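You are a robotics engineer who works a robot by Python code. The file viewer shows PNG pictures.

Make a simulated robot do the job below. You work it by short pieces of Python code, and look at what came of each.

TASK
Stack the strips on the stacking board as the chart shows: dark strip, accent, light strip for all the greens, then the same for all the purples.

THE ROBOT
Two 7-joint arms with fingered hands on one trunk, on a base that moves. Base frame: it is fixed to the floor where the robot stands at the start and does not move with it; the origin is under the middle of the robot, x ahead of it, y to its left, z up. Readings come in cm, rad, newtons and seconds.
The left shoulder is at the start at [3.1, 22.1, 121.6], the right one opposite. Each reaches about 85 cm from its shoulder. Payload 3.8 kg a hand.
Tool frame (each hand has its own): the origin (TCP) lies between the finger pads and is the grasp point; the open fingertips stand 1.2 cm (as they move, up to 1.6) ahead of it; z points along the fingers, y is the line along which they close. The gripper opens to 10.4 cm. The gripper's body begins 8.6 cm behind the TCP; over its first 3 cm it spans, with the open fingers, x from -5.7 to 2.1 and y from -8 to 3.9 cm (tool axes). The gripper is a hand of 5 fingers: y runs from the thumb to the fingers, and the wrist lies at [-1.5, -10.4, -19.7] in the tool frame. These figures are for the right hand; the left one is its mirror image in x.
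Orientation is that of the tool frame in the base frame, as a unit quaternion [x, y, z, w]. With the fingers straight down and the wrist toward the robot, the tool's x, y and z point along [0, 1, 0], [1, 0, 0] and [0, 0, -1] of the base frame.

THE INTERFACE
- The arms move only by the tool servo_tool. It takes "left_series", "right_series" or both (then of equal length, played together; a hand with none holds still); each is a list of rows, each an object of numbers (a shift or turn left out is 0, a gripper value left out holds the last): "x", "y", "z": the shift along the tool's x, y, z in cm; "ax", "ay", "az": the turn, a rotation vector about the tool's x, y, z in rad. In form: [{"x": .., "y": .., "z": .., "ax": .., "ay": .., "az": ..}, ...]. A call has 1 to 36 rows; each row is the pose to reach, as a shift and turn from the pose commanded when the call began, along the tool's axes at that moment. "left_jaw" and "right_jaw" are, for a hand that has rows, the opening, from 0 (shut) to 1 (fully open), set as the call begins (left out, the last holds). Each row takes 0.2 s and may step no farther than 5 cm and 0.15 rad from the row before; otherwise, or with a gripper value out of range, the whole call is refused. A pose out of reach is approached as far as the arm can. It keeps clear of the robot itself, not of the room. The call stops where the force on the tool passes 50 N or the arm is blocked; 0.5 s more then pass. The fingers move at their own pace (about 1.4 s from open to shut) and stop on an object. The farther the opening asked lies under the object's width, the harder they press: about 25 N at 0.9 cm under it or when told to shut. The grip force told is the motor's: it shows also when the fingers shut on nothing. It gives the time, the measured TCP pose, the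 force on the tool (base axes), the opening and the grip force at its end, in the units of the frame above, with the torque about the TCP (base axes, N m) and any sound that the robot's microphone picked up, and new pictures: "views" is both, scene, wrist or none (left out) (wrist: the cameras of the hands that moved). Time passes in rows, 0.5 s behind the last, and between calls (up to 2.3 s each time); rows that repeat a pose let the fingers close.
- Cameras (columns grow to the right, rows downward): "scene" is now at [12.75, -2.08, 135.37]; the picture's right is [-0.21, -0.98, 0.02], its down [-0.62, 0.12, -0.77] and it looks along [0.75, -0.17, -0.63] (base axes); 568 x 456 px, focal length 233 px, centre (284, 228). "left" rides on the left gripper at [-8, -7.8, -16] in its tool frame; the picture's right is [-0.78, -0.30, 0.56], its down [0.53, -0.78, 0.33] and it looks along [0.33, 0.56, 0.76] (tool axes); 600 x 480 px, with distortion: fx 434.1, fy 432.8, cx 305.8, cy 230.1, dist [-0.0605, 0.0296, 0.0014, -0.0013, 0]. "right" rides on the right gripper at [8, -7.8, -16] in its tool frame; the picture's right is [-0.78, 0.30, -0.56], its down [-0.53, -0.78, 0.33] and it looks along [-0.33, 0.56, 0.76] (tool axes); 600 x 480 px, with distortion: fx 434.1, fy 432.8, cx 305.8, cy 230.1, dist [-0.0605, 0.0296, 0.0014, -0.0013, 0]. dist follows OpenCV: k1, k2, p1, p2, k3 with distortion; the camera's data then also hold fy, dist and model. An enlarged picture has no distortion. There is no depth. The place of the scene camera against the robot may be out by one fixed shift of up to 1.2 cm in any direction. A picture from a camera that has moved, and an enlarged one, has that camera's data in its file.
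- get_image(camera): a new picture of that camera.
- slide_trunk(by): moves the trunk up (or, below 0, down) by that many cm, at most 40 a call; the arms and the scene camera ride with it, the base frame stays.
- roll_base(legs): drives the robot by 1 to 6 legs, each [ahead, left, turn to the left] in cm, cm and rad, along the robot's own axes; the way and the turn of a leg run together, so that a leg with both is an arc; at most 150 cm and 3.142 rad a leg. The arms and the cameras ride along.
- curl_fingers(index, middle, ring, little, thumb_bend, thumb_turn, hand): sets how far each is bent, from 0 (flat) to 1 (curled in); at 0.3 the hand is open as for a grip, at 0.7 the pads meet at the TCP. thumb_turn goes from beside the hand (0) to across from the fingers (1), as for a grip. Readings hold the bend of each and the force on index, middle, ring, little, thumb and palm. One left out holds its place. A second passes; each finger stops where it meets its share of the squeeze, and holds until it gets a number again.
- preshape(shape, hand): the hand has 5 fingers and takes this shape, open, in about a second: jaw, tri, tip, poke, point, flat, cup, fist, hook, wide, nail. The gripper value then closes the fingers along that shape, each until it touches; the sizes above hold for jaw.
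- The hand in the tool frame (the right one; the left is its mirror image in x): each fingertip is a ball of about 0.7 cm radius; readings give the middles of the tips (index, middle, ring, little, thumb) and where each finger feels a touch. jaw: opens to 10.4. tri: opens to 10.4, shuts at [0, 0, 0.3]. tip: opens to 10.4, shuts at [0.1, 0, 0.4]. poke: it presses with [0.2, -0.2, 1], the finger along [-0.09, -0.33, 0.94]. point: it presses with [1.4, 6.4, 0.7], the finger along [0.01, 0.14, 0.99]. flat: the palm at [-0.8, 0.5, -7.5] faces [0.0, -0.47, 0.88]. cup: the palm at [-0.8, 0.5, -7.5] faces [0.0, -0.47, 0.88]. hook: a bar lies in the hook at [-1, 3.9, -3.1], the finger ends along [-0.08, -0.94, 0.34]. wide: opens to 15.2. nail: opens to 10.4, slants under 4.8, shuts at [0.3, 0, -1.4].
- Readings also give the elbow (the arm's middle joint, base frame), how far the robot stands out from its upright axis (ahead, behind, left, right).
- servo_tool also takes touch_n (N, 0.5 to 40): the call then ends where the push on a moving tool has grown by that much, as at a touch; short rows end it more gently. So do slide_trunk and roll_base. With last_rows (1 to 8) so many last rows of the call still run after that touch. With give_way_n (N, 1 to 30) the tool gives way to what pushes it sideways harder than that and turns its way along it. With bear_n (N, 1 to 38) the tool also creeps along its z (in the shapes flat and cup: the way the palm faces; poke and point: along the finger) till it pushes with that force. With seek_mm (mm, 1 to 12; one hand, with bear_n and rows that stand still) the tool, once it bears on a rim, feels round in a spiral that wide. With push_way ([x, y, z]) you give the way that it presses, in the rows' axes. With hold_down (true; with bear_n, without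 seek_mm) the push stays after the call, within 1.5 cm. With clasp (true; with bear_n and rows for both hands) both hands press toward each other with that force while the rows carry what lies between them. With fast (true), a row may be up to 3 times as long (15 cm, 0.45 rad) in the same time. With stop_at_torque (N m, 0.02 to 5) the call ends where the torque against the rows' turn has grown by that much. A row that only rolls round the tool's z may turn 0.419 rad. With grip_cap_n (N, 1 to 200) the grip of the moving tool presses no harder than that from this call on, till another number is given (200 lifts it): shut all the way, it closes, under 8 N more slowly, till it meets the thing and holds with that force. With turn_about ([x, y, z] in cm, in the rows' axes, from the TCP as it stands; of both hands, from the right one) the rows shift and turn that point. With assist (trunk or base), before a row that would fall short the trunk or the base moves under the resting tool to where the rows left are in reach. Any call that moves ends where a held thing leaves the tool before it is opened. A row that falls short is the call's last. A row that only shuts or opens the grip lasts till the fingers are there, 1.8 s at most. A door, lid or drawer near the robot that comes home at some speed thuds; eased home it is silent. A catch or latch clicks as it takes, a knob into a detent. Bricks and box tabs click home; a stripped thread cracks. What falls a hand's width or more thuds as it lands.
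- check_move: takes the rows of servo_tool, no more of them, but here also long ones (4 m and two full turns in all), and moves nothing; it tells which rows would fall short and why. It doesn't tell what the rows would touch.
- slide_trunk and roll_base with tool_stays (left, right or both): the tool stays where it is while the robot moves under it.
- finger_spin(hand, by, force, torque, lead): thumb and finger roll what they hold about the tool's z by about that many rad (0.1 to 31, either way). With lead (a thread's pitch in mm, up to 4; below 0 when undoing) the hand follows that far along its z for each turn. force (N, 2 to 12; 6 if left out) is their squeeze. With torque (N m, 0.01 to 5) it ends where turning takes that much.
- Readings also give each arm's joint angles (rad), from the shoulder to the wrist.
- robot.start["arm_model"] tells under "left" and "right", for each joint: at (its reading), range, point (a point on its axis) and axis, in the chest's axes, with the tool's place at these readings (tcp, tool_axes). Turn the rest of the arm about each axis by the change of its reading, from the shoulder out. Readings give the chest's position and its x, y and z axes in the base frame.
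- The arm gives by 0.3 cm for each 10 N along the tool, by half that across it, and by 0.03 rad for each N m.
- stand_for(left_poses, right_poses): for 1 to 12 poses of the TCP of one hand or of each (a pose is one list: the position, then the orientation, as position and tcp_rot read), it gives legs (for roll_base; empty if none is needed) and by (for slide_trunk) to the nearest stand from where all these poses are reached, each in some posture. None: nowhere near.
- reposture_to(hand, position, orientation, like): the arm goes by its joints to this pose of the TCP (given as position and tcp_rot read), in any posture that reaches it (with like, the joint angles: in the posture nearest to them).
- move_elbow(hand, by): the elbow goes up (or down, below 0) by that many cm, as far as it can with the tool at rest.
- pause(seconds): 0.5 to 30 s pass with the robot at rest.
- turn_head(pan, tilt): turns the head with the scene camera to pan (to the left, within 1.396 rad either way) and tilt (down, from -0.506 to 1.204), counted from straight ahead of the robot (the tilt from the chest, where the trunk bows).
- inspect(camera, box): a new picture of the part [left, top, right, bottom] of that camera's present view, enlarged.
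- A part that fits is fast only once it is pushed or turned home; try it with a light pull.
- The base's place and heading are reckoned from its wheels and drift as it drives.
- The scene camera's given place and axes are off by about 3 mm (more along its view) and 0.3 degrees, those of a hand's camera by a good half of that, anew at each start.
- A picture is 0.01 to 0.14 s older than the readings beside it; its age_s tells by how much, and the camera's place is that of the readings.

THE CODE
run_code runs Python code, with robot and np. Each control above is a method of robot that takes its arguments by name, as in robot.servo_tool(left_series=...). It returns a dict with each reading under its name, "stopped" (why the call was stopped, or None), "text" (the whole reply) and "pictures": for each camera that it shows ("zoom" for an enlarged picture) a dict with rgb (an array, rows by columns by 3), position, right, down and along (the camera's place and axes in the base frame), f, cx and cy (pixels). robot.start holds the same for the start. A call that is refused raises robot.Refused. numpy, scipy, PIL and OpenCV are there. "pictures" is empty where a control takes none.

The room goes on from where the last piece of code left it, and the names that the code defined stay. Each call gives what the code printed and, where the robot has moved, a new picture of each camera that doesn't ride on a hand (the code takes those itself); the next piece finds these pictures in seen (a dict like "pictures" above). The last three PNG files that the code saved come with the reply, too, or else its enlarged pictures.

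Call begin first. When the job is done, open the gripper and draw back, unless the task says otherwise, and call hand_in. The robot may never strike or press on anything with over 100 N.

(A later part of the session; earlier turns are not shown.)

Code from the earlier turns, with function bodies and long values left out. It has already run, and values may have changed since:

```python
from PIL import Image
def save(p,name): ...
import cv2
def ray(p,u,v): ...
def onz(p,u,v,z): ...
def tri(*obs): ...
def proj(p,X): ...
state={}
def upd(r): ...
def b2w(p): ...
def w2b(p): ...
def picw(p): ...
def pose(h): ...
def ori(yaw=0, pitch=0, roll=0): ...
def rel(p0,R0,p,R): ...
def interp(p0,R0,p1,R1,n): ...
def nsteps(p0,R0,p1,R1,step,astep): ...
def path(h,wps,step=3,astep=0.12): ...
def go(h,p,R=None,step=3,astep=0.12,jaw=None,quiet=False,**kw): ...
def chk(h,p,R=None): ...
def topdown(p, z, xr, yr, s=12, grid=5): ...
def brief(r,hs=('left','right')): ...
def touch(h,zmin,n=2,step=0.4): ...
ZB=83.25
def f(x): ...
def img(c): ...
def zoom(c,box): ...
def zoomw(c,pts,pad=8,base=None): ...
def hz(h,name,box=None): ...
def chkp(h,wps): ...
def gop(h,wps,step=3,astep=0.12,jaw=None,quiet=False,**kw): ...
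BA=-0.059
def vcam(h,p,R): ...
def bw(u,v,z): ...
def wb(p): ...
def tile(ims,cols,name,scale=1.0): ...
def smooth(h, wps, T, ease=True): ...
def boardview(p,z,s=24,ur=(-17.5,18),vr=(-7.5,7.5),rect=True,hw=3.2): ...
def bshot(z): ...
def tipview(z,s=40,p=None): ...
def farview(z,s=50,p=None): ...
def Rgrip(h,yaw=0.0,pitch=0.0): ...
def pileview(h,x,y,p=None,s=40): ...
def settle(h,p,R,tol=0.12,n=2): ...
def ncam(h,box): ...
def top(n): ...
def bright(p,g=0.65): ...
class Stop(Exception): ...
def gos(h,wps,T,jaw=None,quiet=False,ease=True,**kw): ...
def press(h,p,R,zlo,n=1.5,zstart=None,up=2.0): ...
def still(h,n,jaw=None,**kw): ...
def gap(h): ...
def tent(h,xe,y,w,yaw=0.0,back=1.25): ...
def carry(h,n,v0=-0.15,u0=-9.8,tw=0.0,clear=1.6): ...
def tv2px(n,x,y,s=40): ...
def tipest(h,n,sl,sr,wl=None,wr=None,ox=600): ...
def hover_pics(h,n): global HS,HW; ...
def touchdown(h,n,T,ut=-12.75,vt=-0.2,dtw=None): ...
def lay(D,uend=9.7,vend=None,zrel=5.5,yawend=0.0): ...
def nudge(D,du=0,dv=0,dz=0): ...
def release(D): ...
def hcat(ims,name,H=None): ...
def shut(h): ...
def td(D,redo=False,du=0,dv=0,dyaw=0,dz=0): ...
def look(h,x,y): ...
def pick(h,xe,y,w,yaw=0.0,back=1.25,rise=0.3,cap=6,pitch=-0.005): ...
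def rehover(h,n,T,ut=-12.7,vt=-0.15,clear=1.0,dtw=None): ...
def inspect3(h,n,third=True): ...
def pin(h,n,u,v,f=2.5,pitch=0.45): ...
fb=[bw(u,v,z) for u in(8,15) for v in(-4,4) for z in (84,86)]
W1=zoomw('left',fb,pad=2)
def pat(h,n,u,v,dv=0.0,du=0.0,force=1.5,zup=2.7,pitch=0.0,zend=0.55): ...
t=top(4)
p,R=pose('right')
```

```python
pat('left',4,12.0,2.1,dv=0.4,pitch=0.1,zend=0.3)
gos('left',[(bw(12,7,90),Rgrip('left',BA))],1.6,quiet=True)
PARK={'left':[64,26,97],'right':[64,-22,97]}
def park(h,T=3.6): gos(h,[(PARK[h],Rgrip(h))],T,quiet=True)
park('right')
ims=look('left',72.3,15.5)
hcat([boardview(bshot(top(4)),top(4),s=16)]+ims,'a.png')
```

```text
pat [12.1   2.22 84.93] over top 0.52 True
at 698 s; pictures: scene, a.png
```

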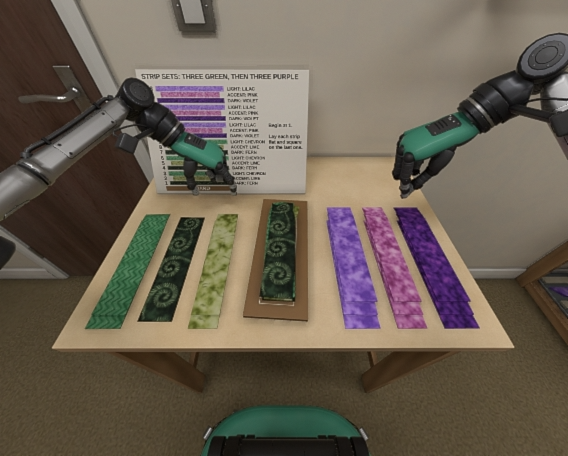

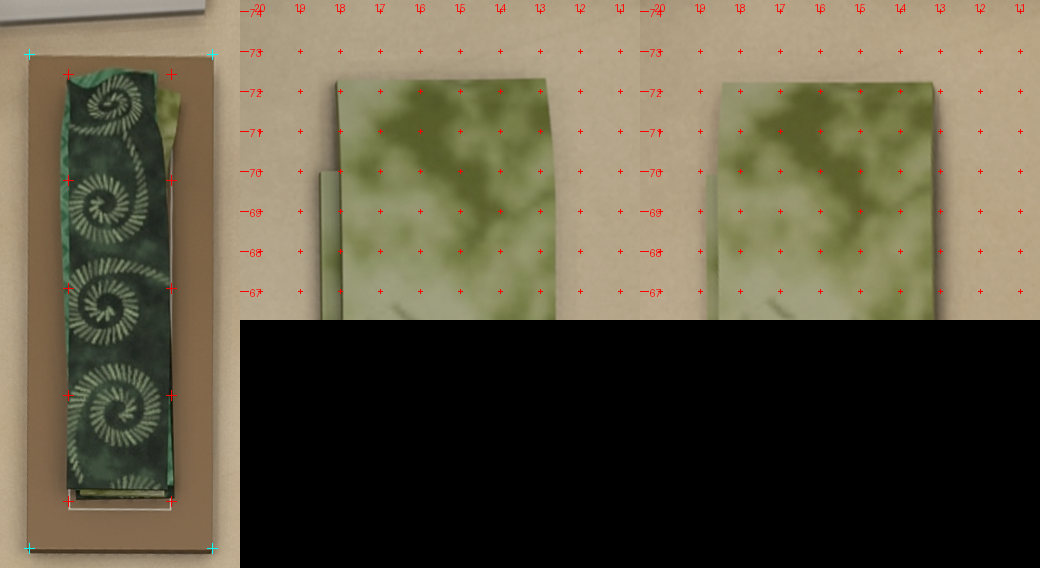

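```python
G={}
def level(h,xe,y,w,yaw=0.0,back=1.25,pitch=0.0):
    x=xe-back; R=Rgrip(h,yaw,pitch)
    gos(h,[([x,y,88],R),([x,y,84.3],R)],2.0,jaw=(w+0.85)/10.4,quiet=True,grip_cap_n=200)
    settle(h,np.array([x,y,84.0]),R)
    for it in range(5):
        for i in range(3):
            r=go(h,[x,y,82.6],R,step=0.2,touch_n=2.0,quiet=True)
            if pose(h)[0][2]<83.35: break
        r=still(h,2,bear_n=2.2); f=r[h+'_finger forces']; fi,ft=f[0],f[4]
        print(' level',round(pitch,3),pose(h)[0].round(2),fi,ft)
        if min(fi,ft)>0.3 or it==4: break
        pitch+=(0.012 if fi>ft else -0.012)*(1 if it<2 else 0.5); R=Rgrip(h,yaw,pitch)
        go(h,[x,y,83.6],R,quiet=True)
    G.update(h=h,x=x,y=y,w=w,R=R,z=pose(h)[0][2])
PB=[230,180,450,400]
def arch(by=1.9):
    h=G['h']; r=still(h,3,(G['w']-by)/10.4,grip_cap_n=4); print('arch',gap(h),r[h+'_finger forces'],pose(h)[0].round(2))
    return bright(ncam(h,PB),0.7)
def endview():
    return bright(zoomw('scene',[[G['x']+a,G['y']+b,z] for a in(-4,3) for b in(-5,5) for z in(82,85)],pad=1),0.7)
level('left',72.3,15.62,5.3)
tile([arch(),endview()],2,'a.png',0.7)
```

```text
level 0.0 [70.82 15.61 83.22] 1.3 0.1
 level 0.012 [71.11 15.67 83.08] 0.0 2.8
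 level 0.0 [71.14 15.53 83.19] 1.2 0.0
 level 0.006 [71.02 15.6  83.16] 0.6 0.6
arch (3.42, -0.16) [0.1, 0.0, 0.1, 0.0, 1.9, 0.0] [71.05 15.7  83.16]
at 713 s; pictures: scene, a.png
```

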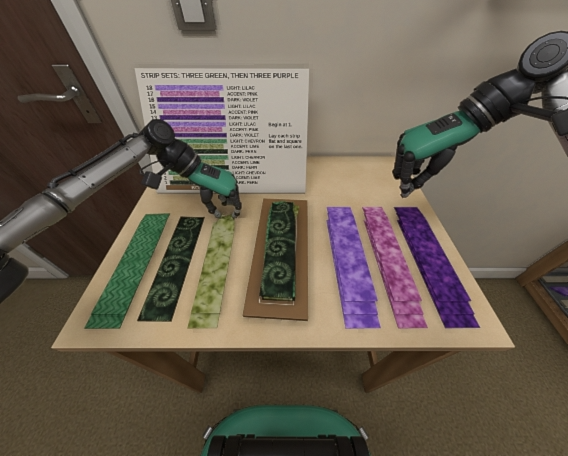

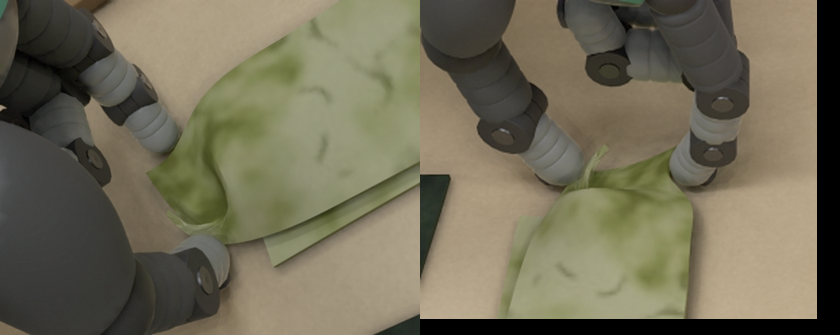

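```python
r=still('left',3,(5.3+0.85)/10.4,grip_cap_n=200)
tile([bright(ncam('left',PB),0.7),endview()],2,'a.png',0.7)
```

```text
at 715 s; pictures: scene, a.png
```

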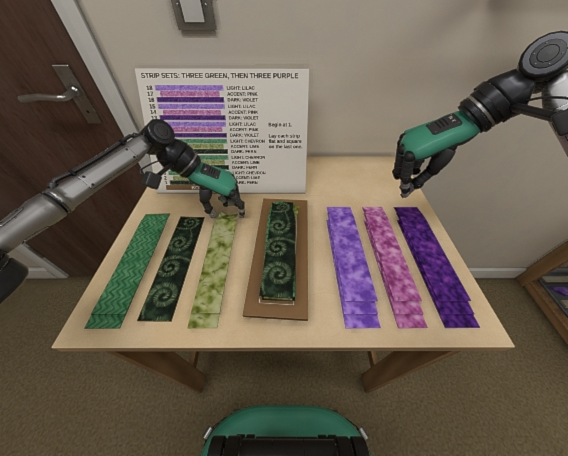

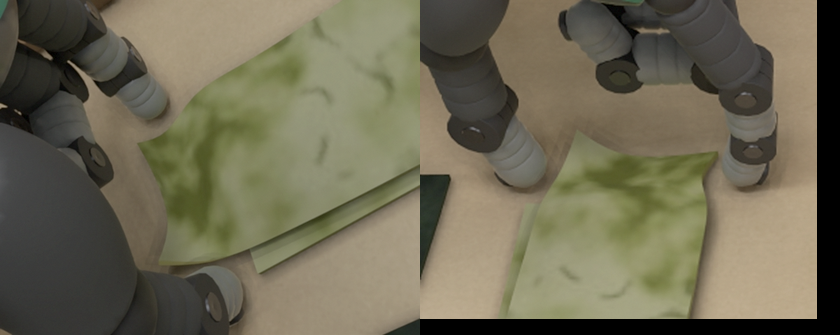

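```python
h='left'
go(h,[G['x']+0.25,G['y']-0.05,G['z']+0.1],G['R'],quiet=True); print(pose(h)[0])
ims=[]
for j in (0.33,0.2,0.1):
    r=still(h,3,j,grip_cap_n=3); print(gap(h),r['left_finger forces']); ims+=[bright(ncam(h,PB),0.7),endview()]
tile(ims[0::2]+ims[1::2],3,'a.png',0.6)
```

```text
[71.46019501 15.64440568 83.12      ]
(2.88, -0.34) [0.0, 0.1, 0.1, 0.1, 0.0, 0.0]
(1.7, -0.36) [0.0, 0.0, 0.1, 0.0, 0.0, 0.1]
(0.7, -0.33) [0.0, 0.1, 0.1, 0.0, 0.0, 0.1]
at 719 s; pictures: scene, a.png
```

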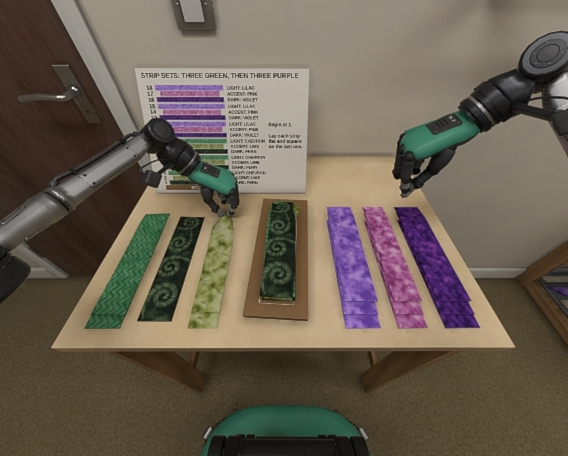

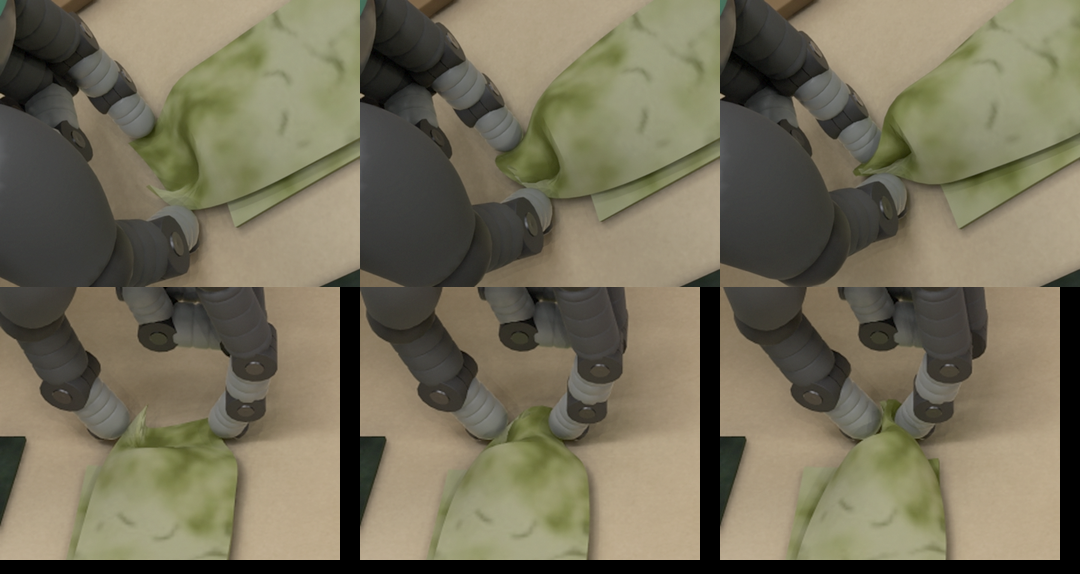

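```python
ims=[bright(ncam(h,[270,230,390,350]),0.7)]
r=still('left',3,0.7,grip_cap_n=200)
ims+=[bright(ncam('left',PB),0.7),endview()]
tile(ims,3,'a.png',0.7)
```

```text
at 721 s; pictures: scene, a.png
```

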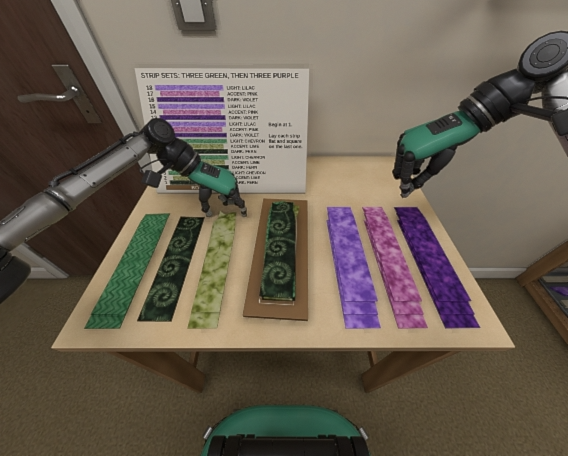

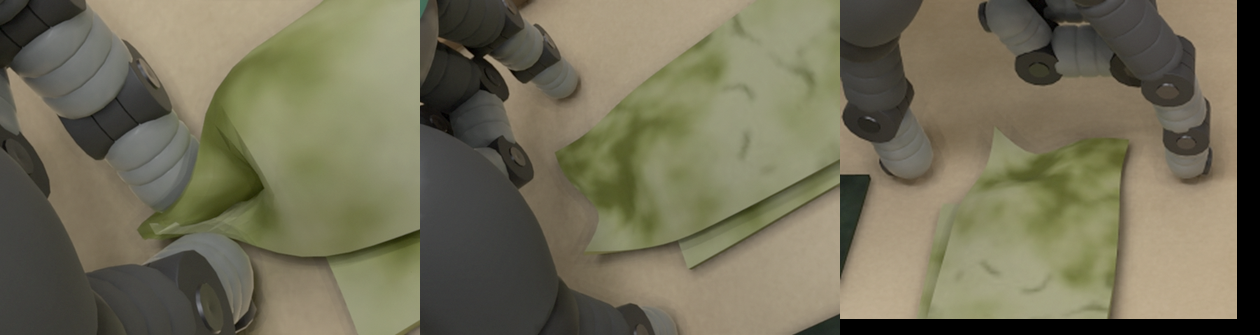

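```python
go(h,[70.95,15.75,83.5],G['R'],quiet=True); still(h,2,(5.3+0.85)/10.4)
go(h,[70.95,15.75,82.6],G['R'],step=0.2,touch_n=2,quiet=True); r=still(h,2,bear_n=2); print(pose(h)[0],r['left_finger forces'])
ims=[]
for j in (0.36,0.25):
    r=still(h,3,j,grip_cap_n=4); print(gap(h),r['left_finger forces'],pose(h)[0]); ims+=[bright(ncam(h,PB),0.7),endview()]
tile(ims,4,'a.png',0.55)
```

```text
[70.87333707 15.65429309 83.21      ] [0.0, 0.0, 0.1, 0.0, 1.2, 0.1]
(3.79, -0.01) [0.0, 0.0, 0.0, 0.0, 1.5, 0.0] [70.87469348 15.60332094 83.23      ]
(2.05, -0.06) [0.1, 0.0, 0.0, 0.0, 0.5, 0.0] [70.89283741 15.65873572 83.19      ]
at 727 s; pictures: scene, a.png
```

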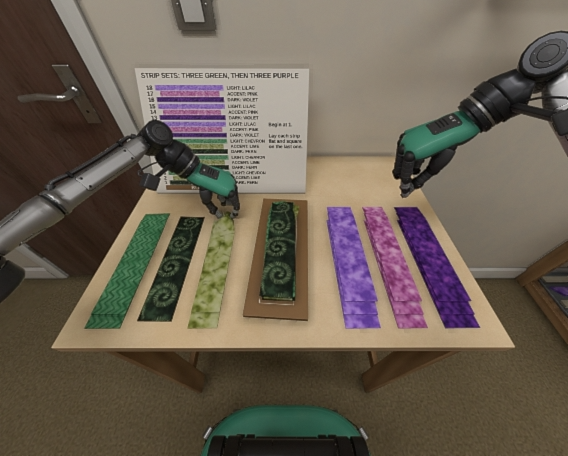

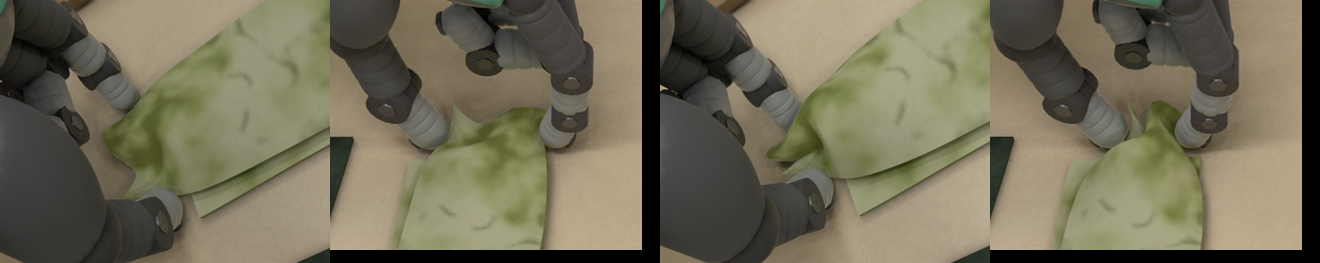

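```python
def grip(cap=5,rise=0.0):
    h=G['h']; R=G['R']; g=[]
    if rise: p,_=pose(h); go(h,p+[0,0,rise],R,quiet=True)
    r=still(h,4,0.1,grip_cap_n=3); g.append(gap(h))
    r=still(h,6,0.0,grip_cap_n=cap); g.append(gap(h))
    ims=[bright(ncam(h,PB),0.7)]
    p,_=pose(h); print('grip at',p.round(2))
    r=gos(h,[(p+[-1.2,0,5.5],R)],2.0,quiet=True); g.append(gap(h)); r=still(h,4); g.append(gap(h)); print(g,r[h+'_grip_force'])
    p,_=pose(h)
    return ims+[bright(ncam(h,[240,190,440,390]),0.7),bright(zoomw('scene',[p+[a,b,c] for a in(-4,2) for b in(-4,4) for c in(-4,3)],pad=1),0.7)]
tile(grip(5,0.1),3,'a.png',0.65)
```

```text
grip at [70.85 15.65 83.25]
[(0.79, -0.02), (0.52, -0.04), (0.46, -0.07), (0.46, -0.07)] 4.5
at 734 s; pictures: scene, a.png
```

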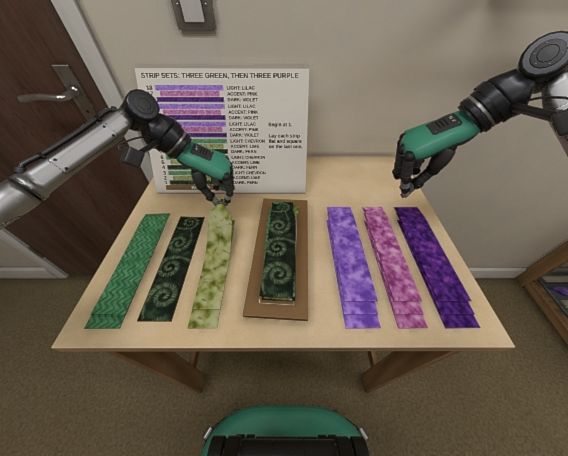

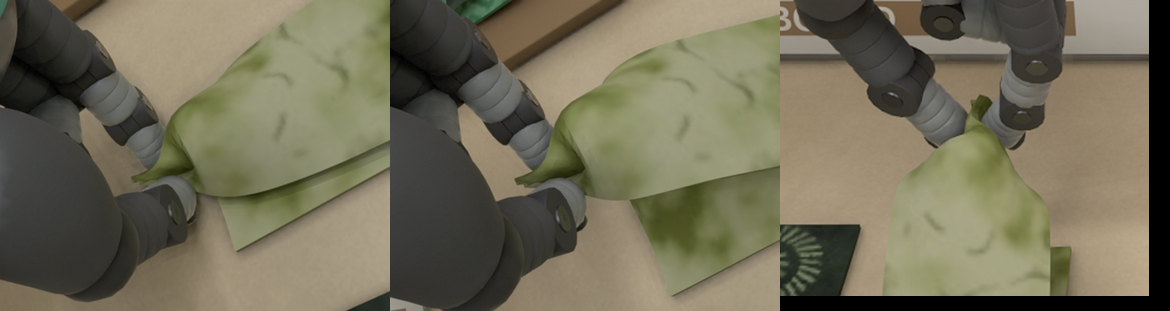

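```python
def holdtest(h):
    g0=gap(h); p,R=pose(h)
    gos(h,[(p+[-1.0,0,2.5],R),(p+[-0.3,0,0.5],R)],2.0,quiet=True); upd(robot.pause(seconds=4)); g1=gap(h); print('hold',g0,g1)
    return abs(g0[0]-g1[0])<0.12 and g1[0]>0.05
if holdtest('left'):
    carry('left',4,clear=1.2,tw=-0.1,v0=-0.4)
    hcat(hover_pics('left',4),'a.png')
```

```text
hold (0.46, -0.07) (0.51, -0.1)
peeled (0.32, 0.01)
hover [ -9.81  -0.34 108.35] (0.3, -0.01)
at 755 s; pictures: scene, a.png
```

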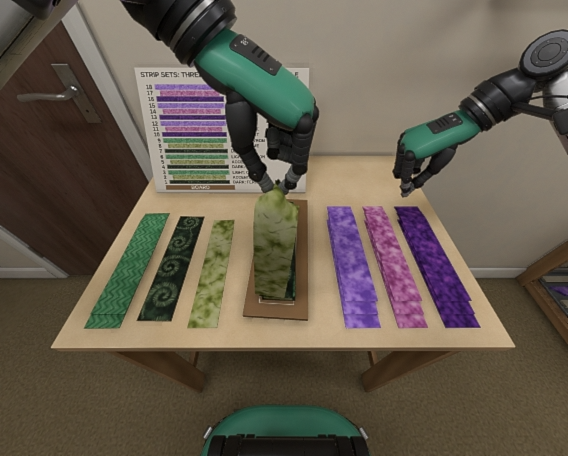

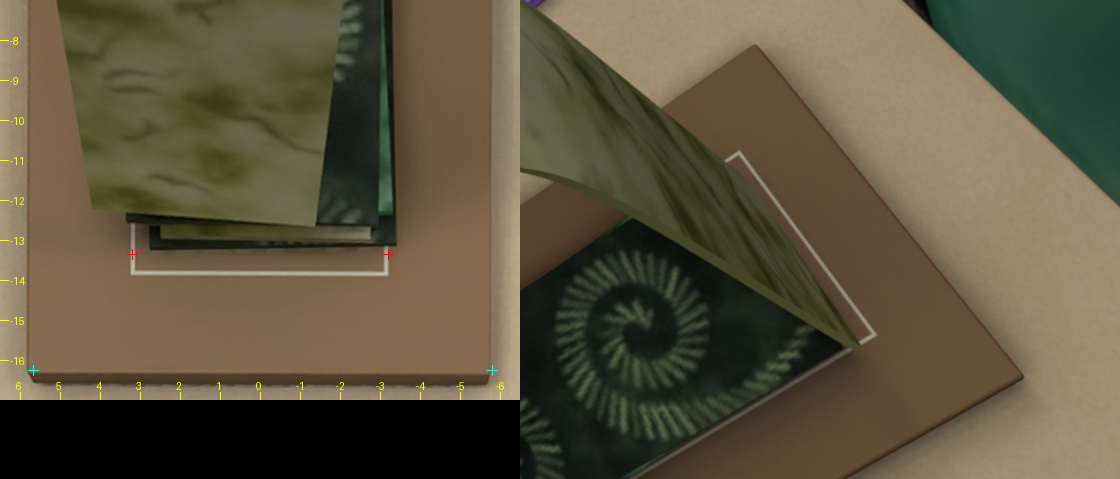

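```python
T=tipest('left',4,(92,208),(316,227),(860,349),(740,173),ox=520)
D=touchdown('left',4,T,ut=-12.5,vt=-0.1)
```

```text
L [-12.89   3.91  85.99] [0.05, 0.05]
R [-13.21  -1.59  85.97] [0.22, 0.22]
tip [-13.15   1.26  85.98] width 5.4 twist -0.083 off [ -3.34   1.6  -22.37] hand yaw -0.109
down [ -7.29  -1.59 104.8 ] (0.3, -0.01) {'u': -9.04, 'v': -1.41, 'z': 106.78, 'yaw': -0.03, 'h': 'left', 'n': 4, 'vt': -0.1}
at 762 s; pictures: scene, a.png
```

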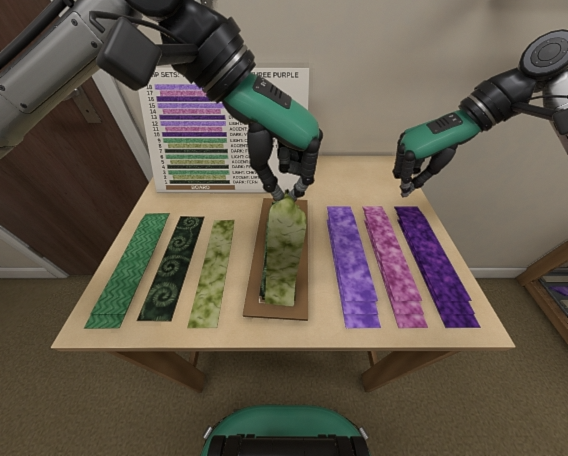

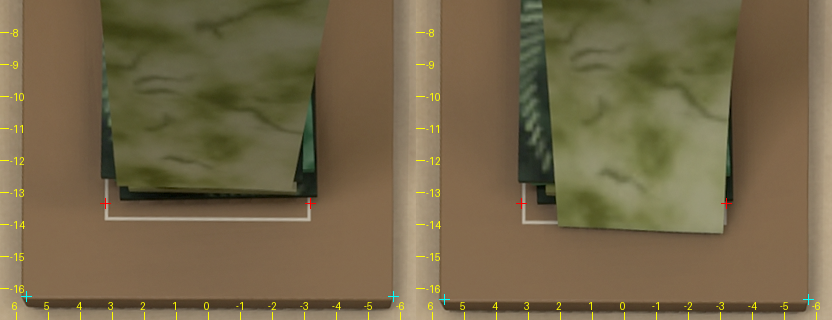

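```python
D=td(D,redo=True,du=0.4,dv=0.3,dyaw=0.02)
```

```text
down [ -6.61  -1.02 104.79] (0.3, -0.01) {'u': -8.64, 'v': -1.11, 'z': 106.78, 'yaw': -0.01, 'h': 'left', 'n': 4, 'vt': -0.1}
at 773 s; pictures: scene, a.png
```

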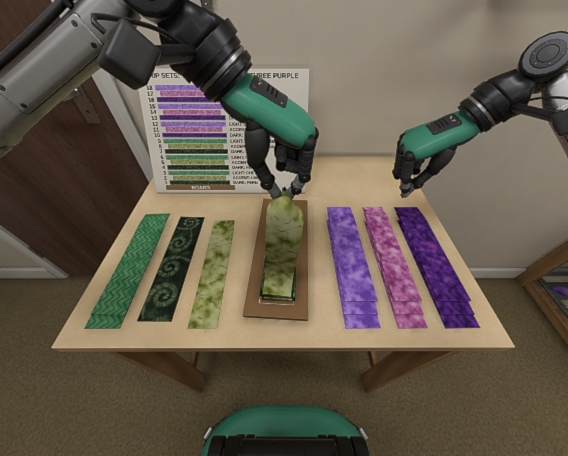

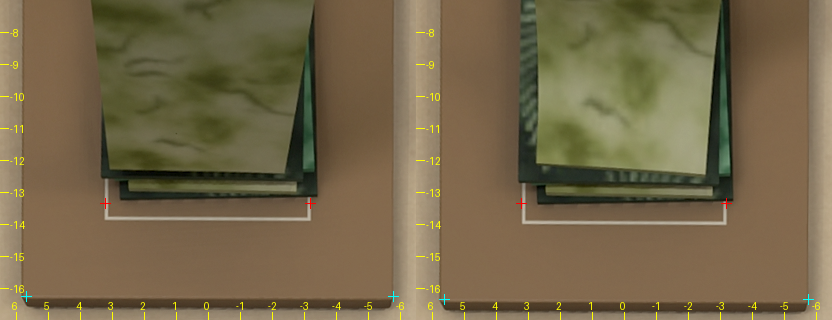

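```python
D=td(D,redo=True,du=-0.35,dv=0.05,dyaw=0.03)
```

```text
down [ -6.96  -1.05 104.68] (0.35, -0.03) {'u': -8.99, 'v': -1.06, 'z': 106.78, 'yaw': 0.02, 'h': 'left', 'n': 4, 'vt': -0.1}
at 784 s; pictures: scene, a.png
```

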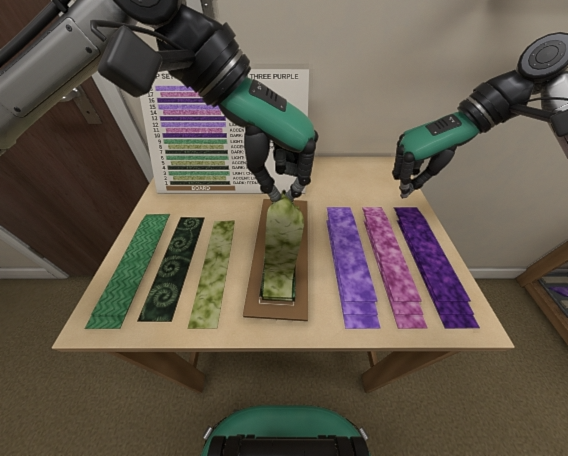

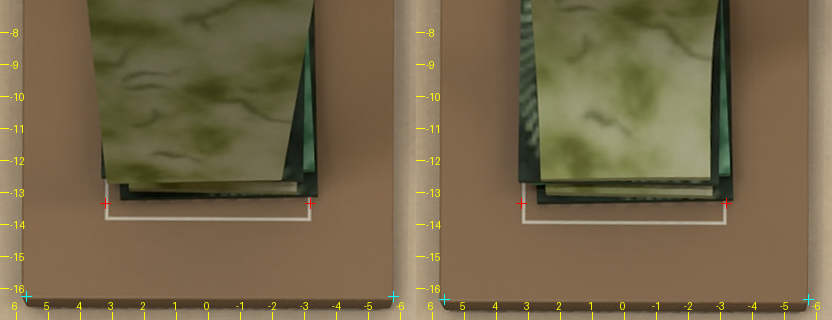

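```python
hcat(lay(D,uend=9.6,vend=-0.3,yawend=0.0),'a.png',H=600)
```

```text
laid [ 9.63 -0.18 90.01] (0.35, -0.03)
at 789 s; pictures: scene, a.png
```

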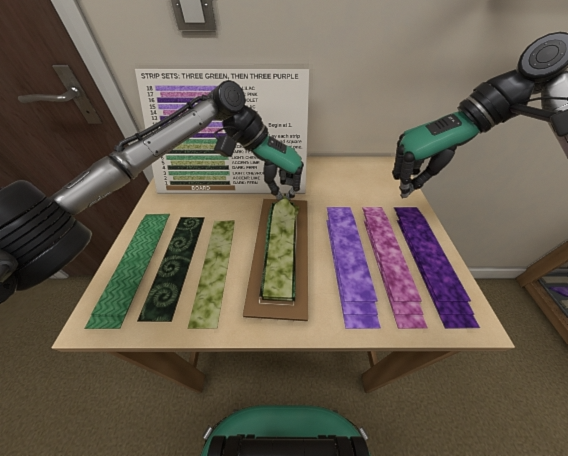

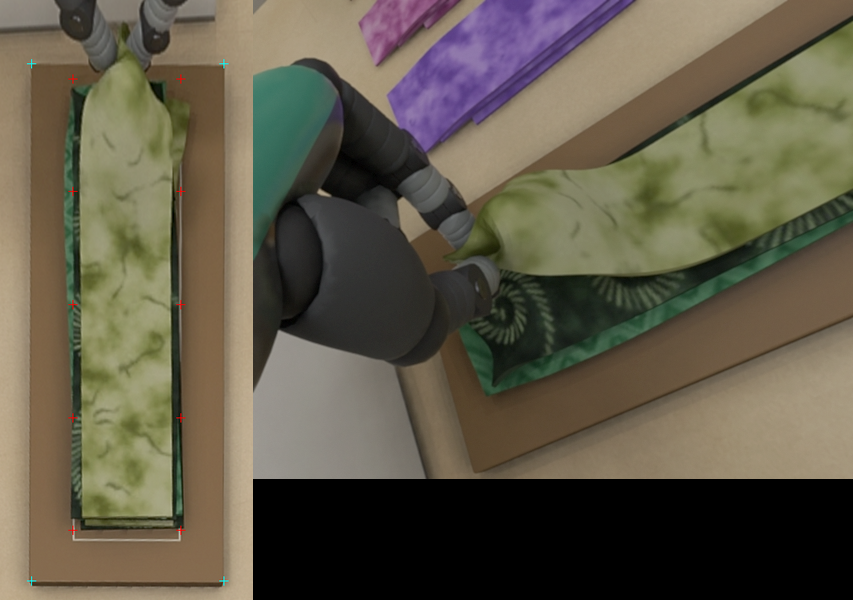

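```python
def rel2(D):
    h=D['h']; n=D['n']+1; s=1 if h=='left' else -1
    still(h,3,0.8,grip_cap_n=200)
    gos(h,[(bw(12,7*s,top(n)+5.5),Rgrip(h,BA))],1.8,quiet=True)
    return after(h,n)
def after(h,n):
    fb=[bw(u,v,z) for u in(7,15) for v in(-4,4) for z in (top(n)-0.3,top(n)+2)]
    return [boardview(bshot(top(n)),top(n),s=13),farview(top(n),s=40),bright(zoomw(h,fb,pad=2),0.65)]
hcat(rel2(D),'a.png',H=460)
```

```text
at 793 s; pictures: scene, a.png
```

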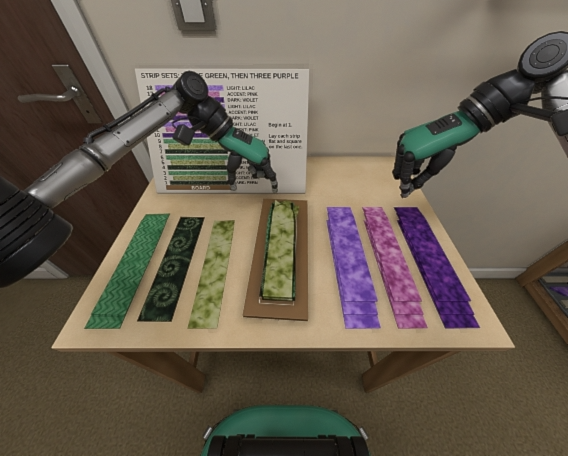

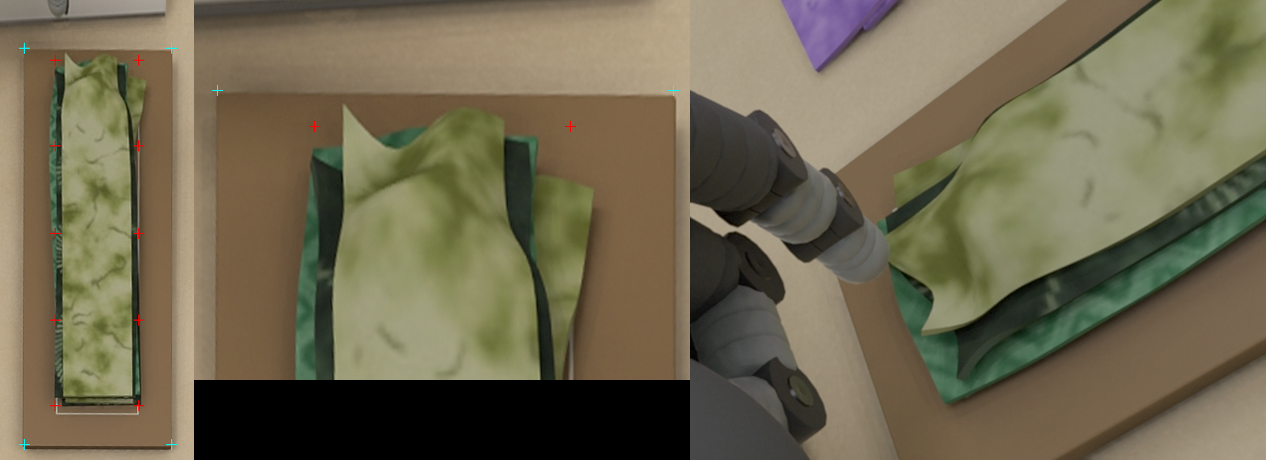

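```python
shut('left')
pat('left',5,10.5,0.0,dv=-0.2); pat('left',5,12.3,-0.6,dv=-0.5); pat('left',5,12.3,1.5,dv=0.7)
gos('left',[(bw(12,7,top(5)+5.5),Rgrip('left',BA))],1.6,quiet=True)
ims=[farview(top(5),s=33)]
hcat(ims+look('left',72.3,33.5),'a.png')
```

```text
pat [10.62 -0.   85.34] over top 0.64 True
pat [12.31 -0.63 85.44] over top 0.74 False
pat [12.26  1.51 85.14] over top 0.44 False
at 824 s; pictures: scene, a.png
```

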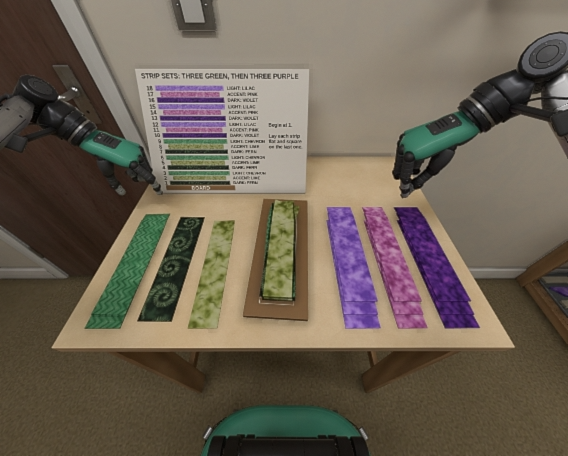

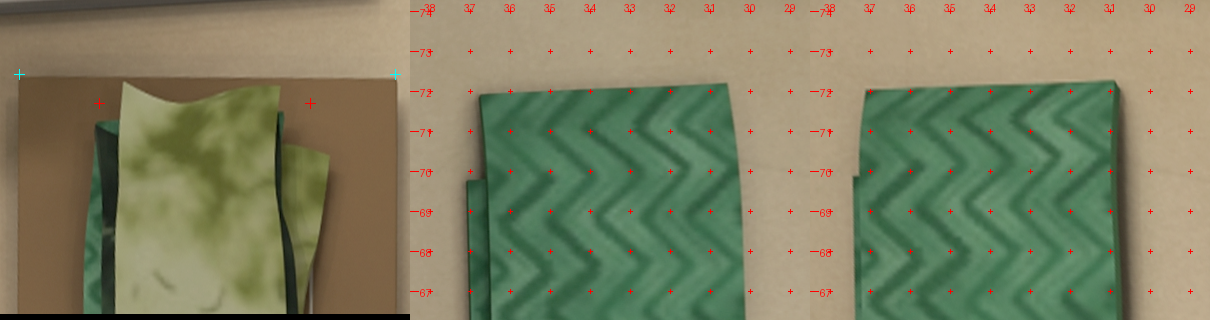

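```python
level('left',72.1,33.8,6.3,yaw=0.03,back=0.6,pitch=0.004)
ims=[arch(1.3),endview(),arch(2.6),endview()]
tile(ims,4,'a.png',0.55)
```

```text
level 0.004 [71.58 33.64 83.07] 0.3 0.8
 level -0.008 [71.36 33.85 83.3 ] 3.6 0.0
 level 0.004 [71.56 33.7  83.19] 1.0 0.2
 level 0.01 [71.46 33.86 83.19] 1.0 1.4
arch (4.06, -0.07) [0.4, 0.0, 0.0, 0.1, 1.9, 0.0] [71.46 33.88 83.17]
arch (2.98, -0.01) [0.5, 0.1, 0.1, 0.0, 1.4, 0.1] [71.47 33.86 83.16]
at 841 s; pictures: scene, a.png
```

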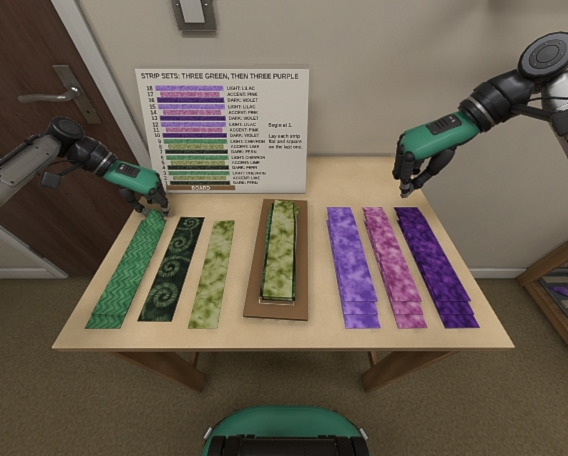

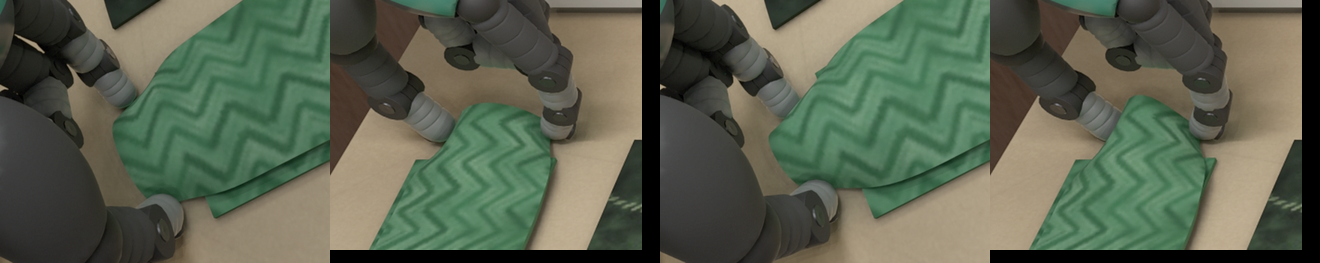

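```python
def regrip(dx=-0.8,dz=0.35):
    h=G['h']; r=still(h,3,0.22,grip_cap_n=4); g=[gap(h)]
    r=still(h,2,0.34); g.append(gap(h))
    go(h,[G['x']+dx,G['y'],G['z']+dz],G['R'],quiet=True)
    ims=[bright(ncam(h,PB),0.7)]
    r=still(h,3,0.18,grip_cap_n=3); g.append(gap(h)); print(g)
    return ims+[bright(ncam(h,PB),0.7)]
ims=regrip()+grip(5)
tile(ims,5,'a.png',0.48)
```

```text
[(1.79, -0.02), (3.44, -0.1), (1.33, -0.19)]
grip at [70.98 33.85 83.32]
[(0.94, -0.2), (0.38, -0.12), (0.19, -0.22), (0.19, -0.22)] 4.7
at 852 s; pictures: scene, a.png
```

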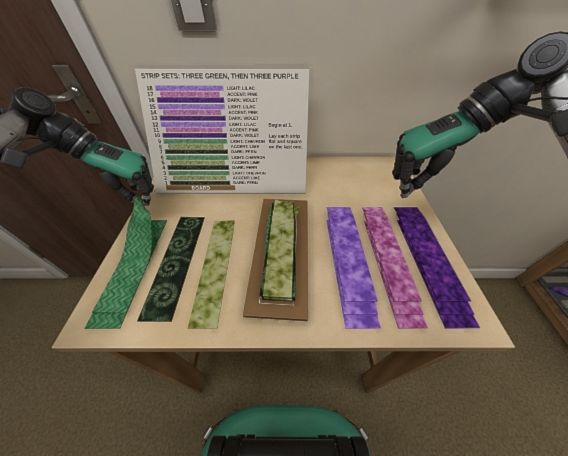

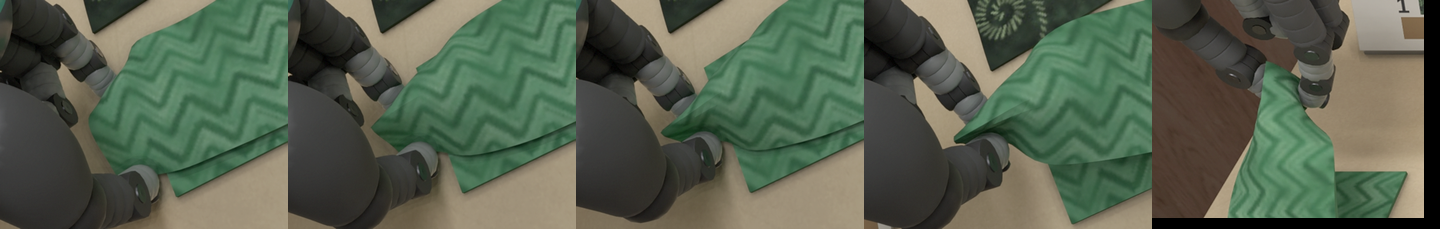

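```python
if holdtest('left'):
    carry('left',5,clear=1.2,tw=-0.05,v0=-0.5)
    hcat(hover_pics('left',5),'a.png')
```

```text
hold (0.19, -0.22) (0.19, -0.22)
peeled (0.19, -0.22)
hover [ -9.79  -0.67 108.56] (0.19, -0.22)
at 875 s; pictures: scene, a.png
```

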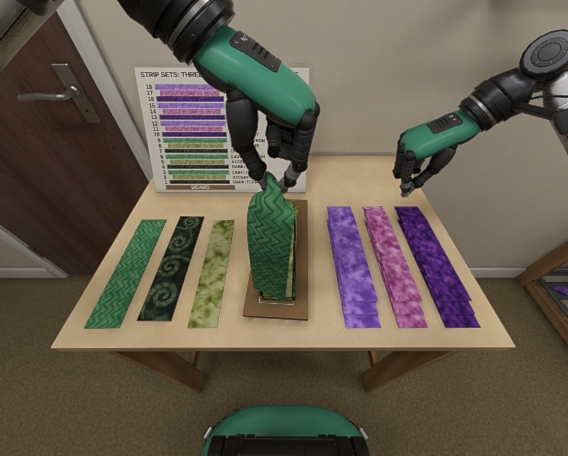

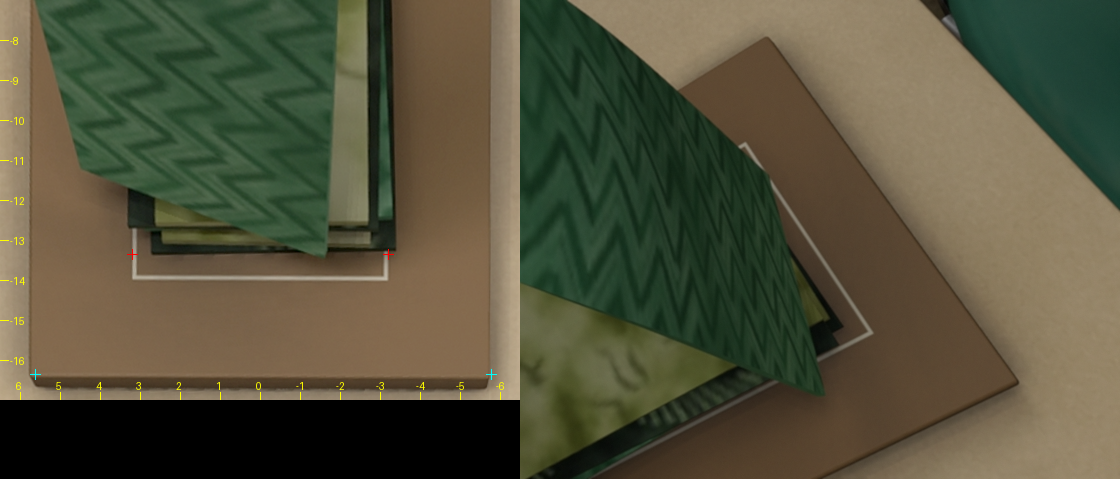

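```python
T=tipest('left',5,(80,168),(326,258),(824,395),(766,173),ox=520)
D=touchdown('left',5,T,ut=-12.45,vt=-0.05)
```

```text
L [-11.44   4.39  85.22] [0.03, 0.03]
R [-13.47  -1.67  84.79] [0.03, 0.03]
tip [-12.47   1.38  85.  ] width 6.41 twist -0.324 off [ -2.68   2.05 -23.56] hand yaw -0.053
down [ -7.19  -1.04 106.19] (0.24, -0.2) {'u': -9.26, 'v': -1.14, 'z': 108.26, 'yaw': 0.27, 'h': 'left', 'n': 5, 'vt': -0.05}
at 883 s; pictures: scene, a.png
```

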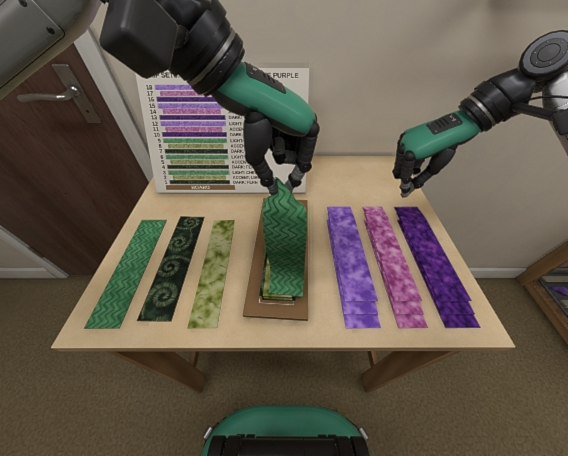

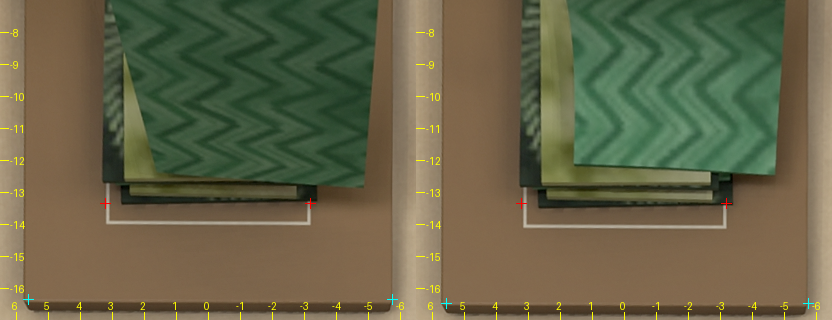

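```python
def td(D,redo=False,du=0,dv=0,dyaw=0,dz=0):
    h=D['h']
    if redo:
        q=wb(pose(h)[0]); gos(h,[(bw(D['u']+0.2,q[1],D['z']+0.1),None),(bw(D['u']-0.3,q[1],D['z']+1.2),None)],2.4,quiet=True)
    D['u']+=du; D['v']+=dv; D['yaw']+=dyaw; D['z']+=dz
    R=Rgrip(h,BA+D['yaw']); u,v,z=D['u'],D['v'],D['z']
    gos(h,[(bw(u-0.7,v,z+0.8),R)],3.2,quiet=True)
    upd(robot.pause(seconds=2.0))
    fr=[]
    for i in range(3):
        fr.append(tipview(top(D['n']),s=32).crop((0,130,416,235))); 
        if i<2: upd(robot.pause(seconds=0.6))
    T_=Image.new('RGB',(416,320))
    for i,f in enumerate(fr): T_.paste(f,(0,i*107))
    gos(h,[(bw(u+0.7,v,z-0.6),R),(bw(u+2.0,v,z-2.0),R)],2.0,quiet=True)
    print('down',wb(pose(h)[0]).round(2),gap(h),{k:(round(float(x),2) if isinstance(x,float) else x) for k,x in D.items()})
    hcat([T_,tipview(top(D['n']+1),s=32)],'a.png')
    return D
D=td(D,redo=True,du=-0.3,dv=1.3,dyaw=0.04)
```

```text
down [ -7.54   0.35 106.31] (0.24, -0.2) {'u': -9.56, 'v': 0.16, 'z': 108.26, 'yaw': 0.31, 'h': 'left', 'n': 5, 'vt': -0.05}
at 896 s; pictures: scene, a.png
```

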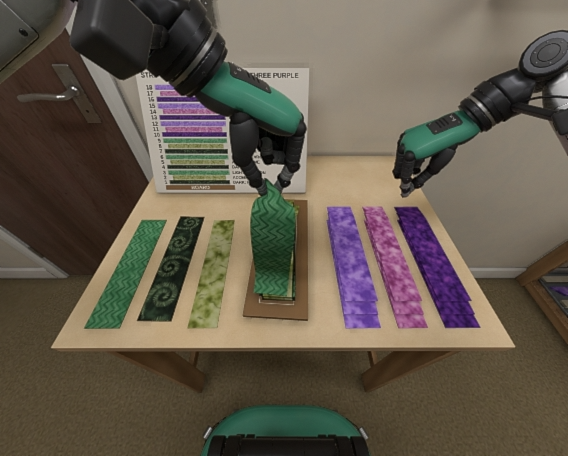

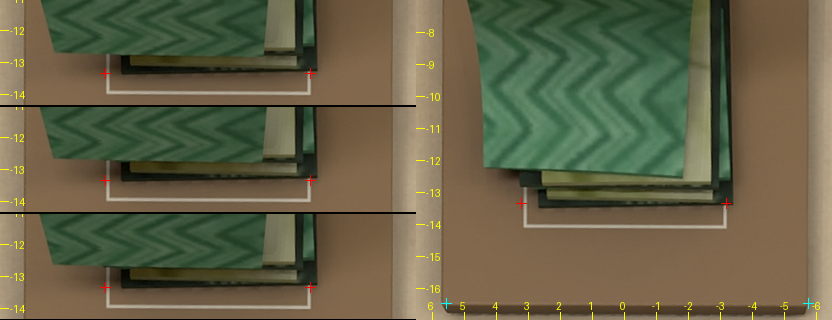

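```python
def hov(D,redo=False,du=0,dv=0,dyaw=0,dz=0):
    h=D['h']
    if redo:
        q=wb(pose(h)[0]); gos(h,[(bw(D['u']+0.2,q[1],D['z']+0.1),None),(bw(D['u']-0.3,q[1],D['z']+1.3),None)],2.4,quiet=True)
    D['u']+=du; D['v']+=dv; D['yaw']+=dyaw; D['z']+=dz
    R=Rgrip(h,BA+D['yaw']); u,v,z=D['u'],D['v'],D['z']
    gos(h,[(bw(u-0.7,v,z+0.9),R)],3.2,quiet=True)
    upd(robot.pause(seconds=2.0)); fr=[]
    for i in range(3):
        fr.append(tipview(top(D['n']),s=32).crop((0,130,416,235) if i<2 else (0,130,416,320))); 
        if i<2: upd(robot.pause(seconds=0.9))
    T_=Image.new('RGB',(416,404))
    for i,f in enumerate(fr): T_.paste(f,(0,i*107))
    print('hov',wb(pose(h)[0]).round(2),gap(h)); return T_
def down(D):
    h=D['h']; R=Rgrip(h,BA+D['yaw']); u,v,z=D['u'],D['v'],D['z']
    gos(h,[(bw(u+0.7,v,z-0.6),R),(bw(u+2.0,v,z-2.0),R)],2.0,quiet=True)
    print('down',wb(pose(h)[0]).round(2),gap(h))
    return tipview(top(D['n']+1),s=32)
hcat([hov(D,redo=True,du=-0.2,dv=-1.1,dyaw=0.04)],'a.png')
```

```text
hov [-10.58  -0.95 109.19] (0.24, -0.2)
at 908 s; pictures: scene, a.png
```

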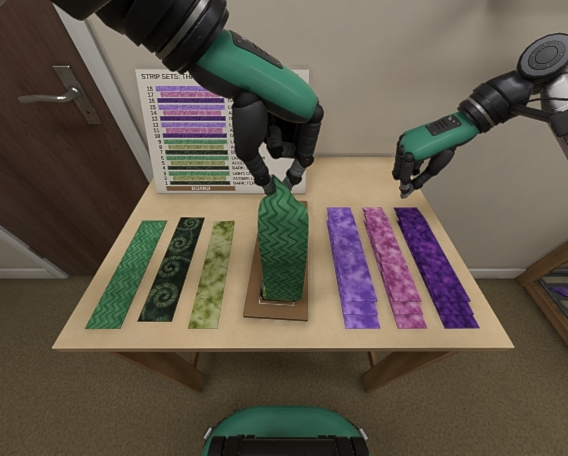

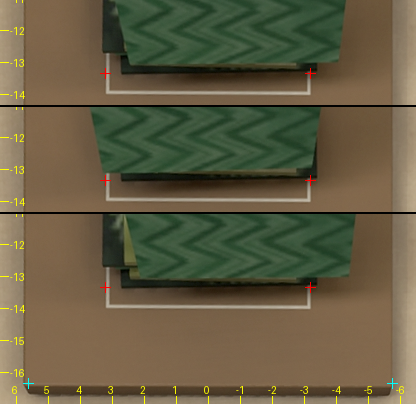

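```python
def rect(p,z,ur,vr,s=32):
    return np.array(boardview(p,z,s=s,ur=ur,vr=vr,rect=False))
def tipshot(n):
    return zoom('scene',TB[n]) if n in TB else None
def swing(n,k=6,dt=0.75,vc=0.0,uc=-10.3):
    base=img('scene'); uv=proj(base,np.array([bw(u,v,zz) for u in(-17.5,-6) for v in(-7,7) for zz in (ZB,top(n)+2)])); bx=[*(uv.min(0)-2),*(uv.max(0)+2)]
    P=[];sh=[]
    for i in range(k):
        if i: upd(robot.pause(seconds=dt))
        P.append(zoom('scene',bx))
    A=[rect(p,top(n),(-13,-7),(-6.5,6.5)) for p in P]
    r0=int((-7-uc-1)*32); c0=int((6.5-vc-1.3)*32); tpl=A[-1][r0:r0+64,c0:c0+84]
    for a in A:
        m=cv2.matchTemplate(a,tpl,cv2.TM_CCOEFF_NORMED); _,mx,_,loc=cv2.minMaxLoc(m); sh.append((-(loc[1]-r0)/32,-(loc[0]-c0)/32,mx))
    sh=np.array(sh); mean=(sh[:,:2].max(0)+sh[:,:2].min(0))/2; amp=np.ptp(sh[:,:2],axis=0)/2
    print('swing v',sh[:,1].round(2),'mean rel last',mean.round(2),'amp',amp.round(2),'q',sh[:,2].min().round(2))
    return P[-1],mean,amp
for i in range(3):
    p,m,a=swing(5,vc=-0.5); print(state['time_s']); upd(robot.pause(seconds=5))
hcat([tipview(top(5),s=32,p=p)],'a.png')
```

```text
swing v [ 0.53  0.56 -0.16 -0.91 -0.97  0.  ] mean rel last [ 0.02 -0.2 ] amp [0.02 0.77] q 0.96
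913.7
swing v [-1.22 -0.06 -0.03 -1.31 -1.31  0.  ] mean rel last [ 0.02 -0.66] amp [0.02 0.66] q 0.94
925.5
swing v [1.78 0.41 0.12 0.09 0.03 0.  ] mean rel last [-0.05  0.89] amp [0.05 0.89] q 0.91
936.7
at 942 s; pictures: scene, a.png
```

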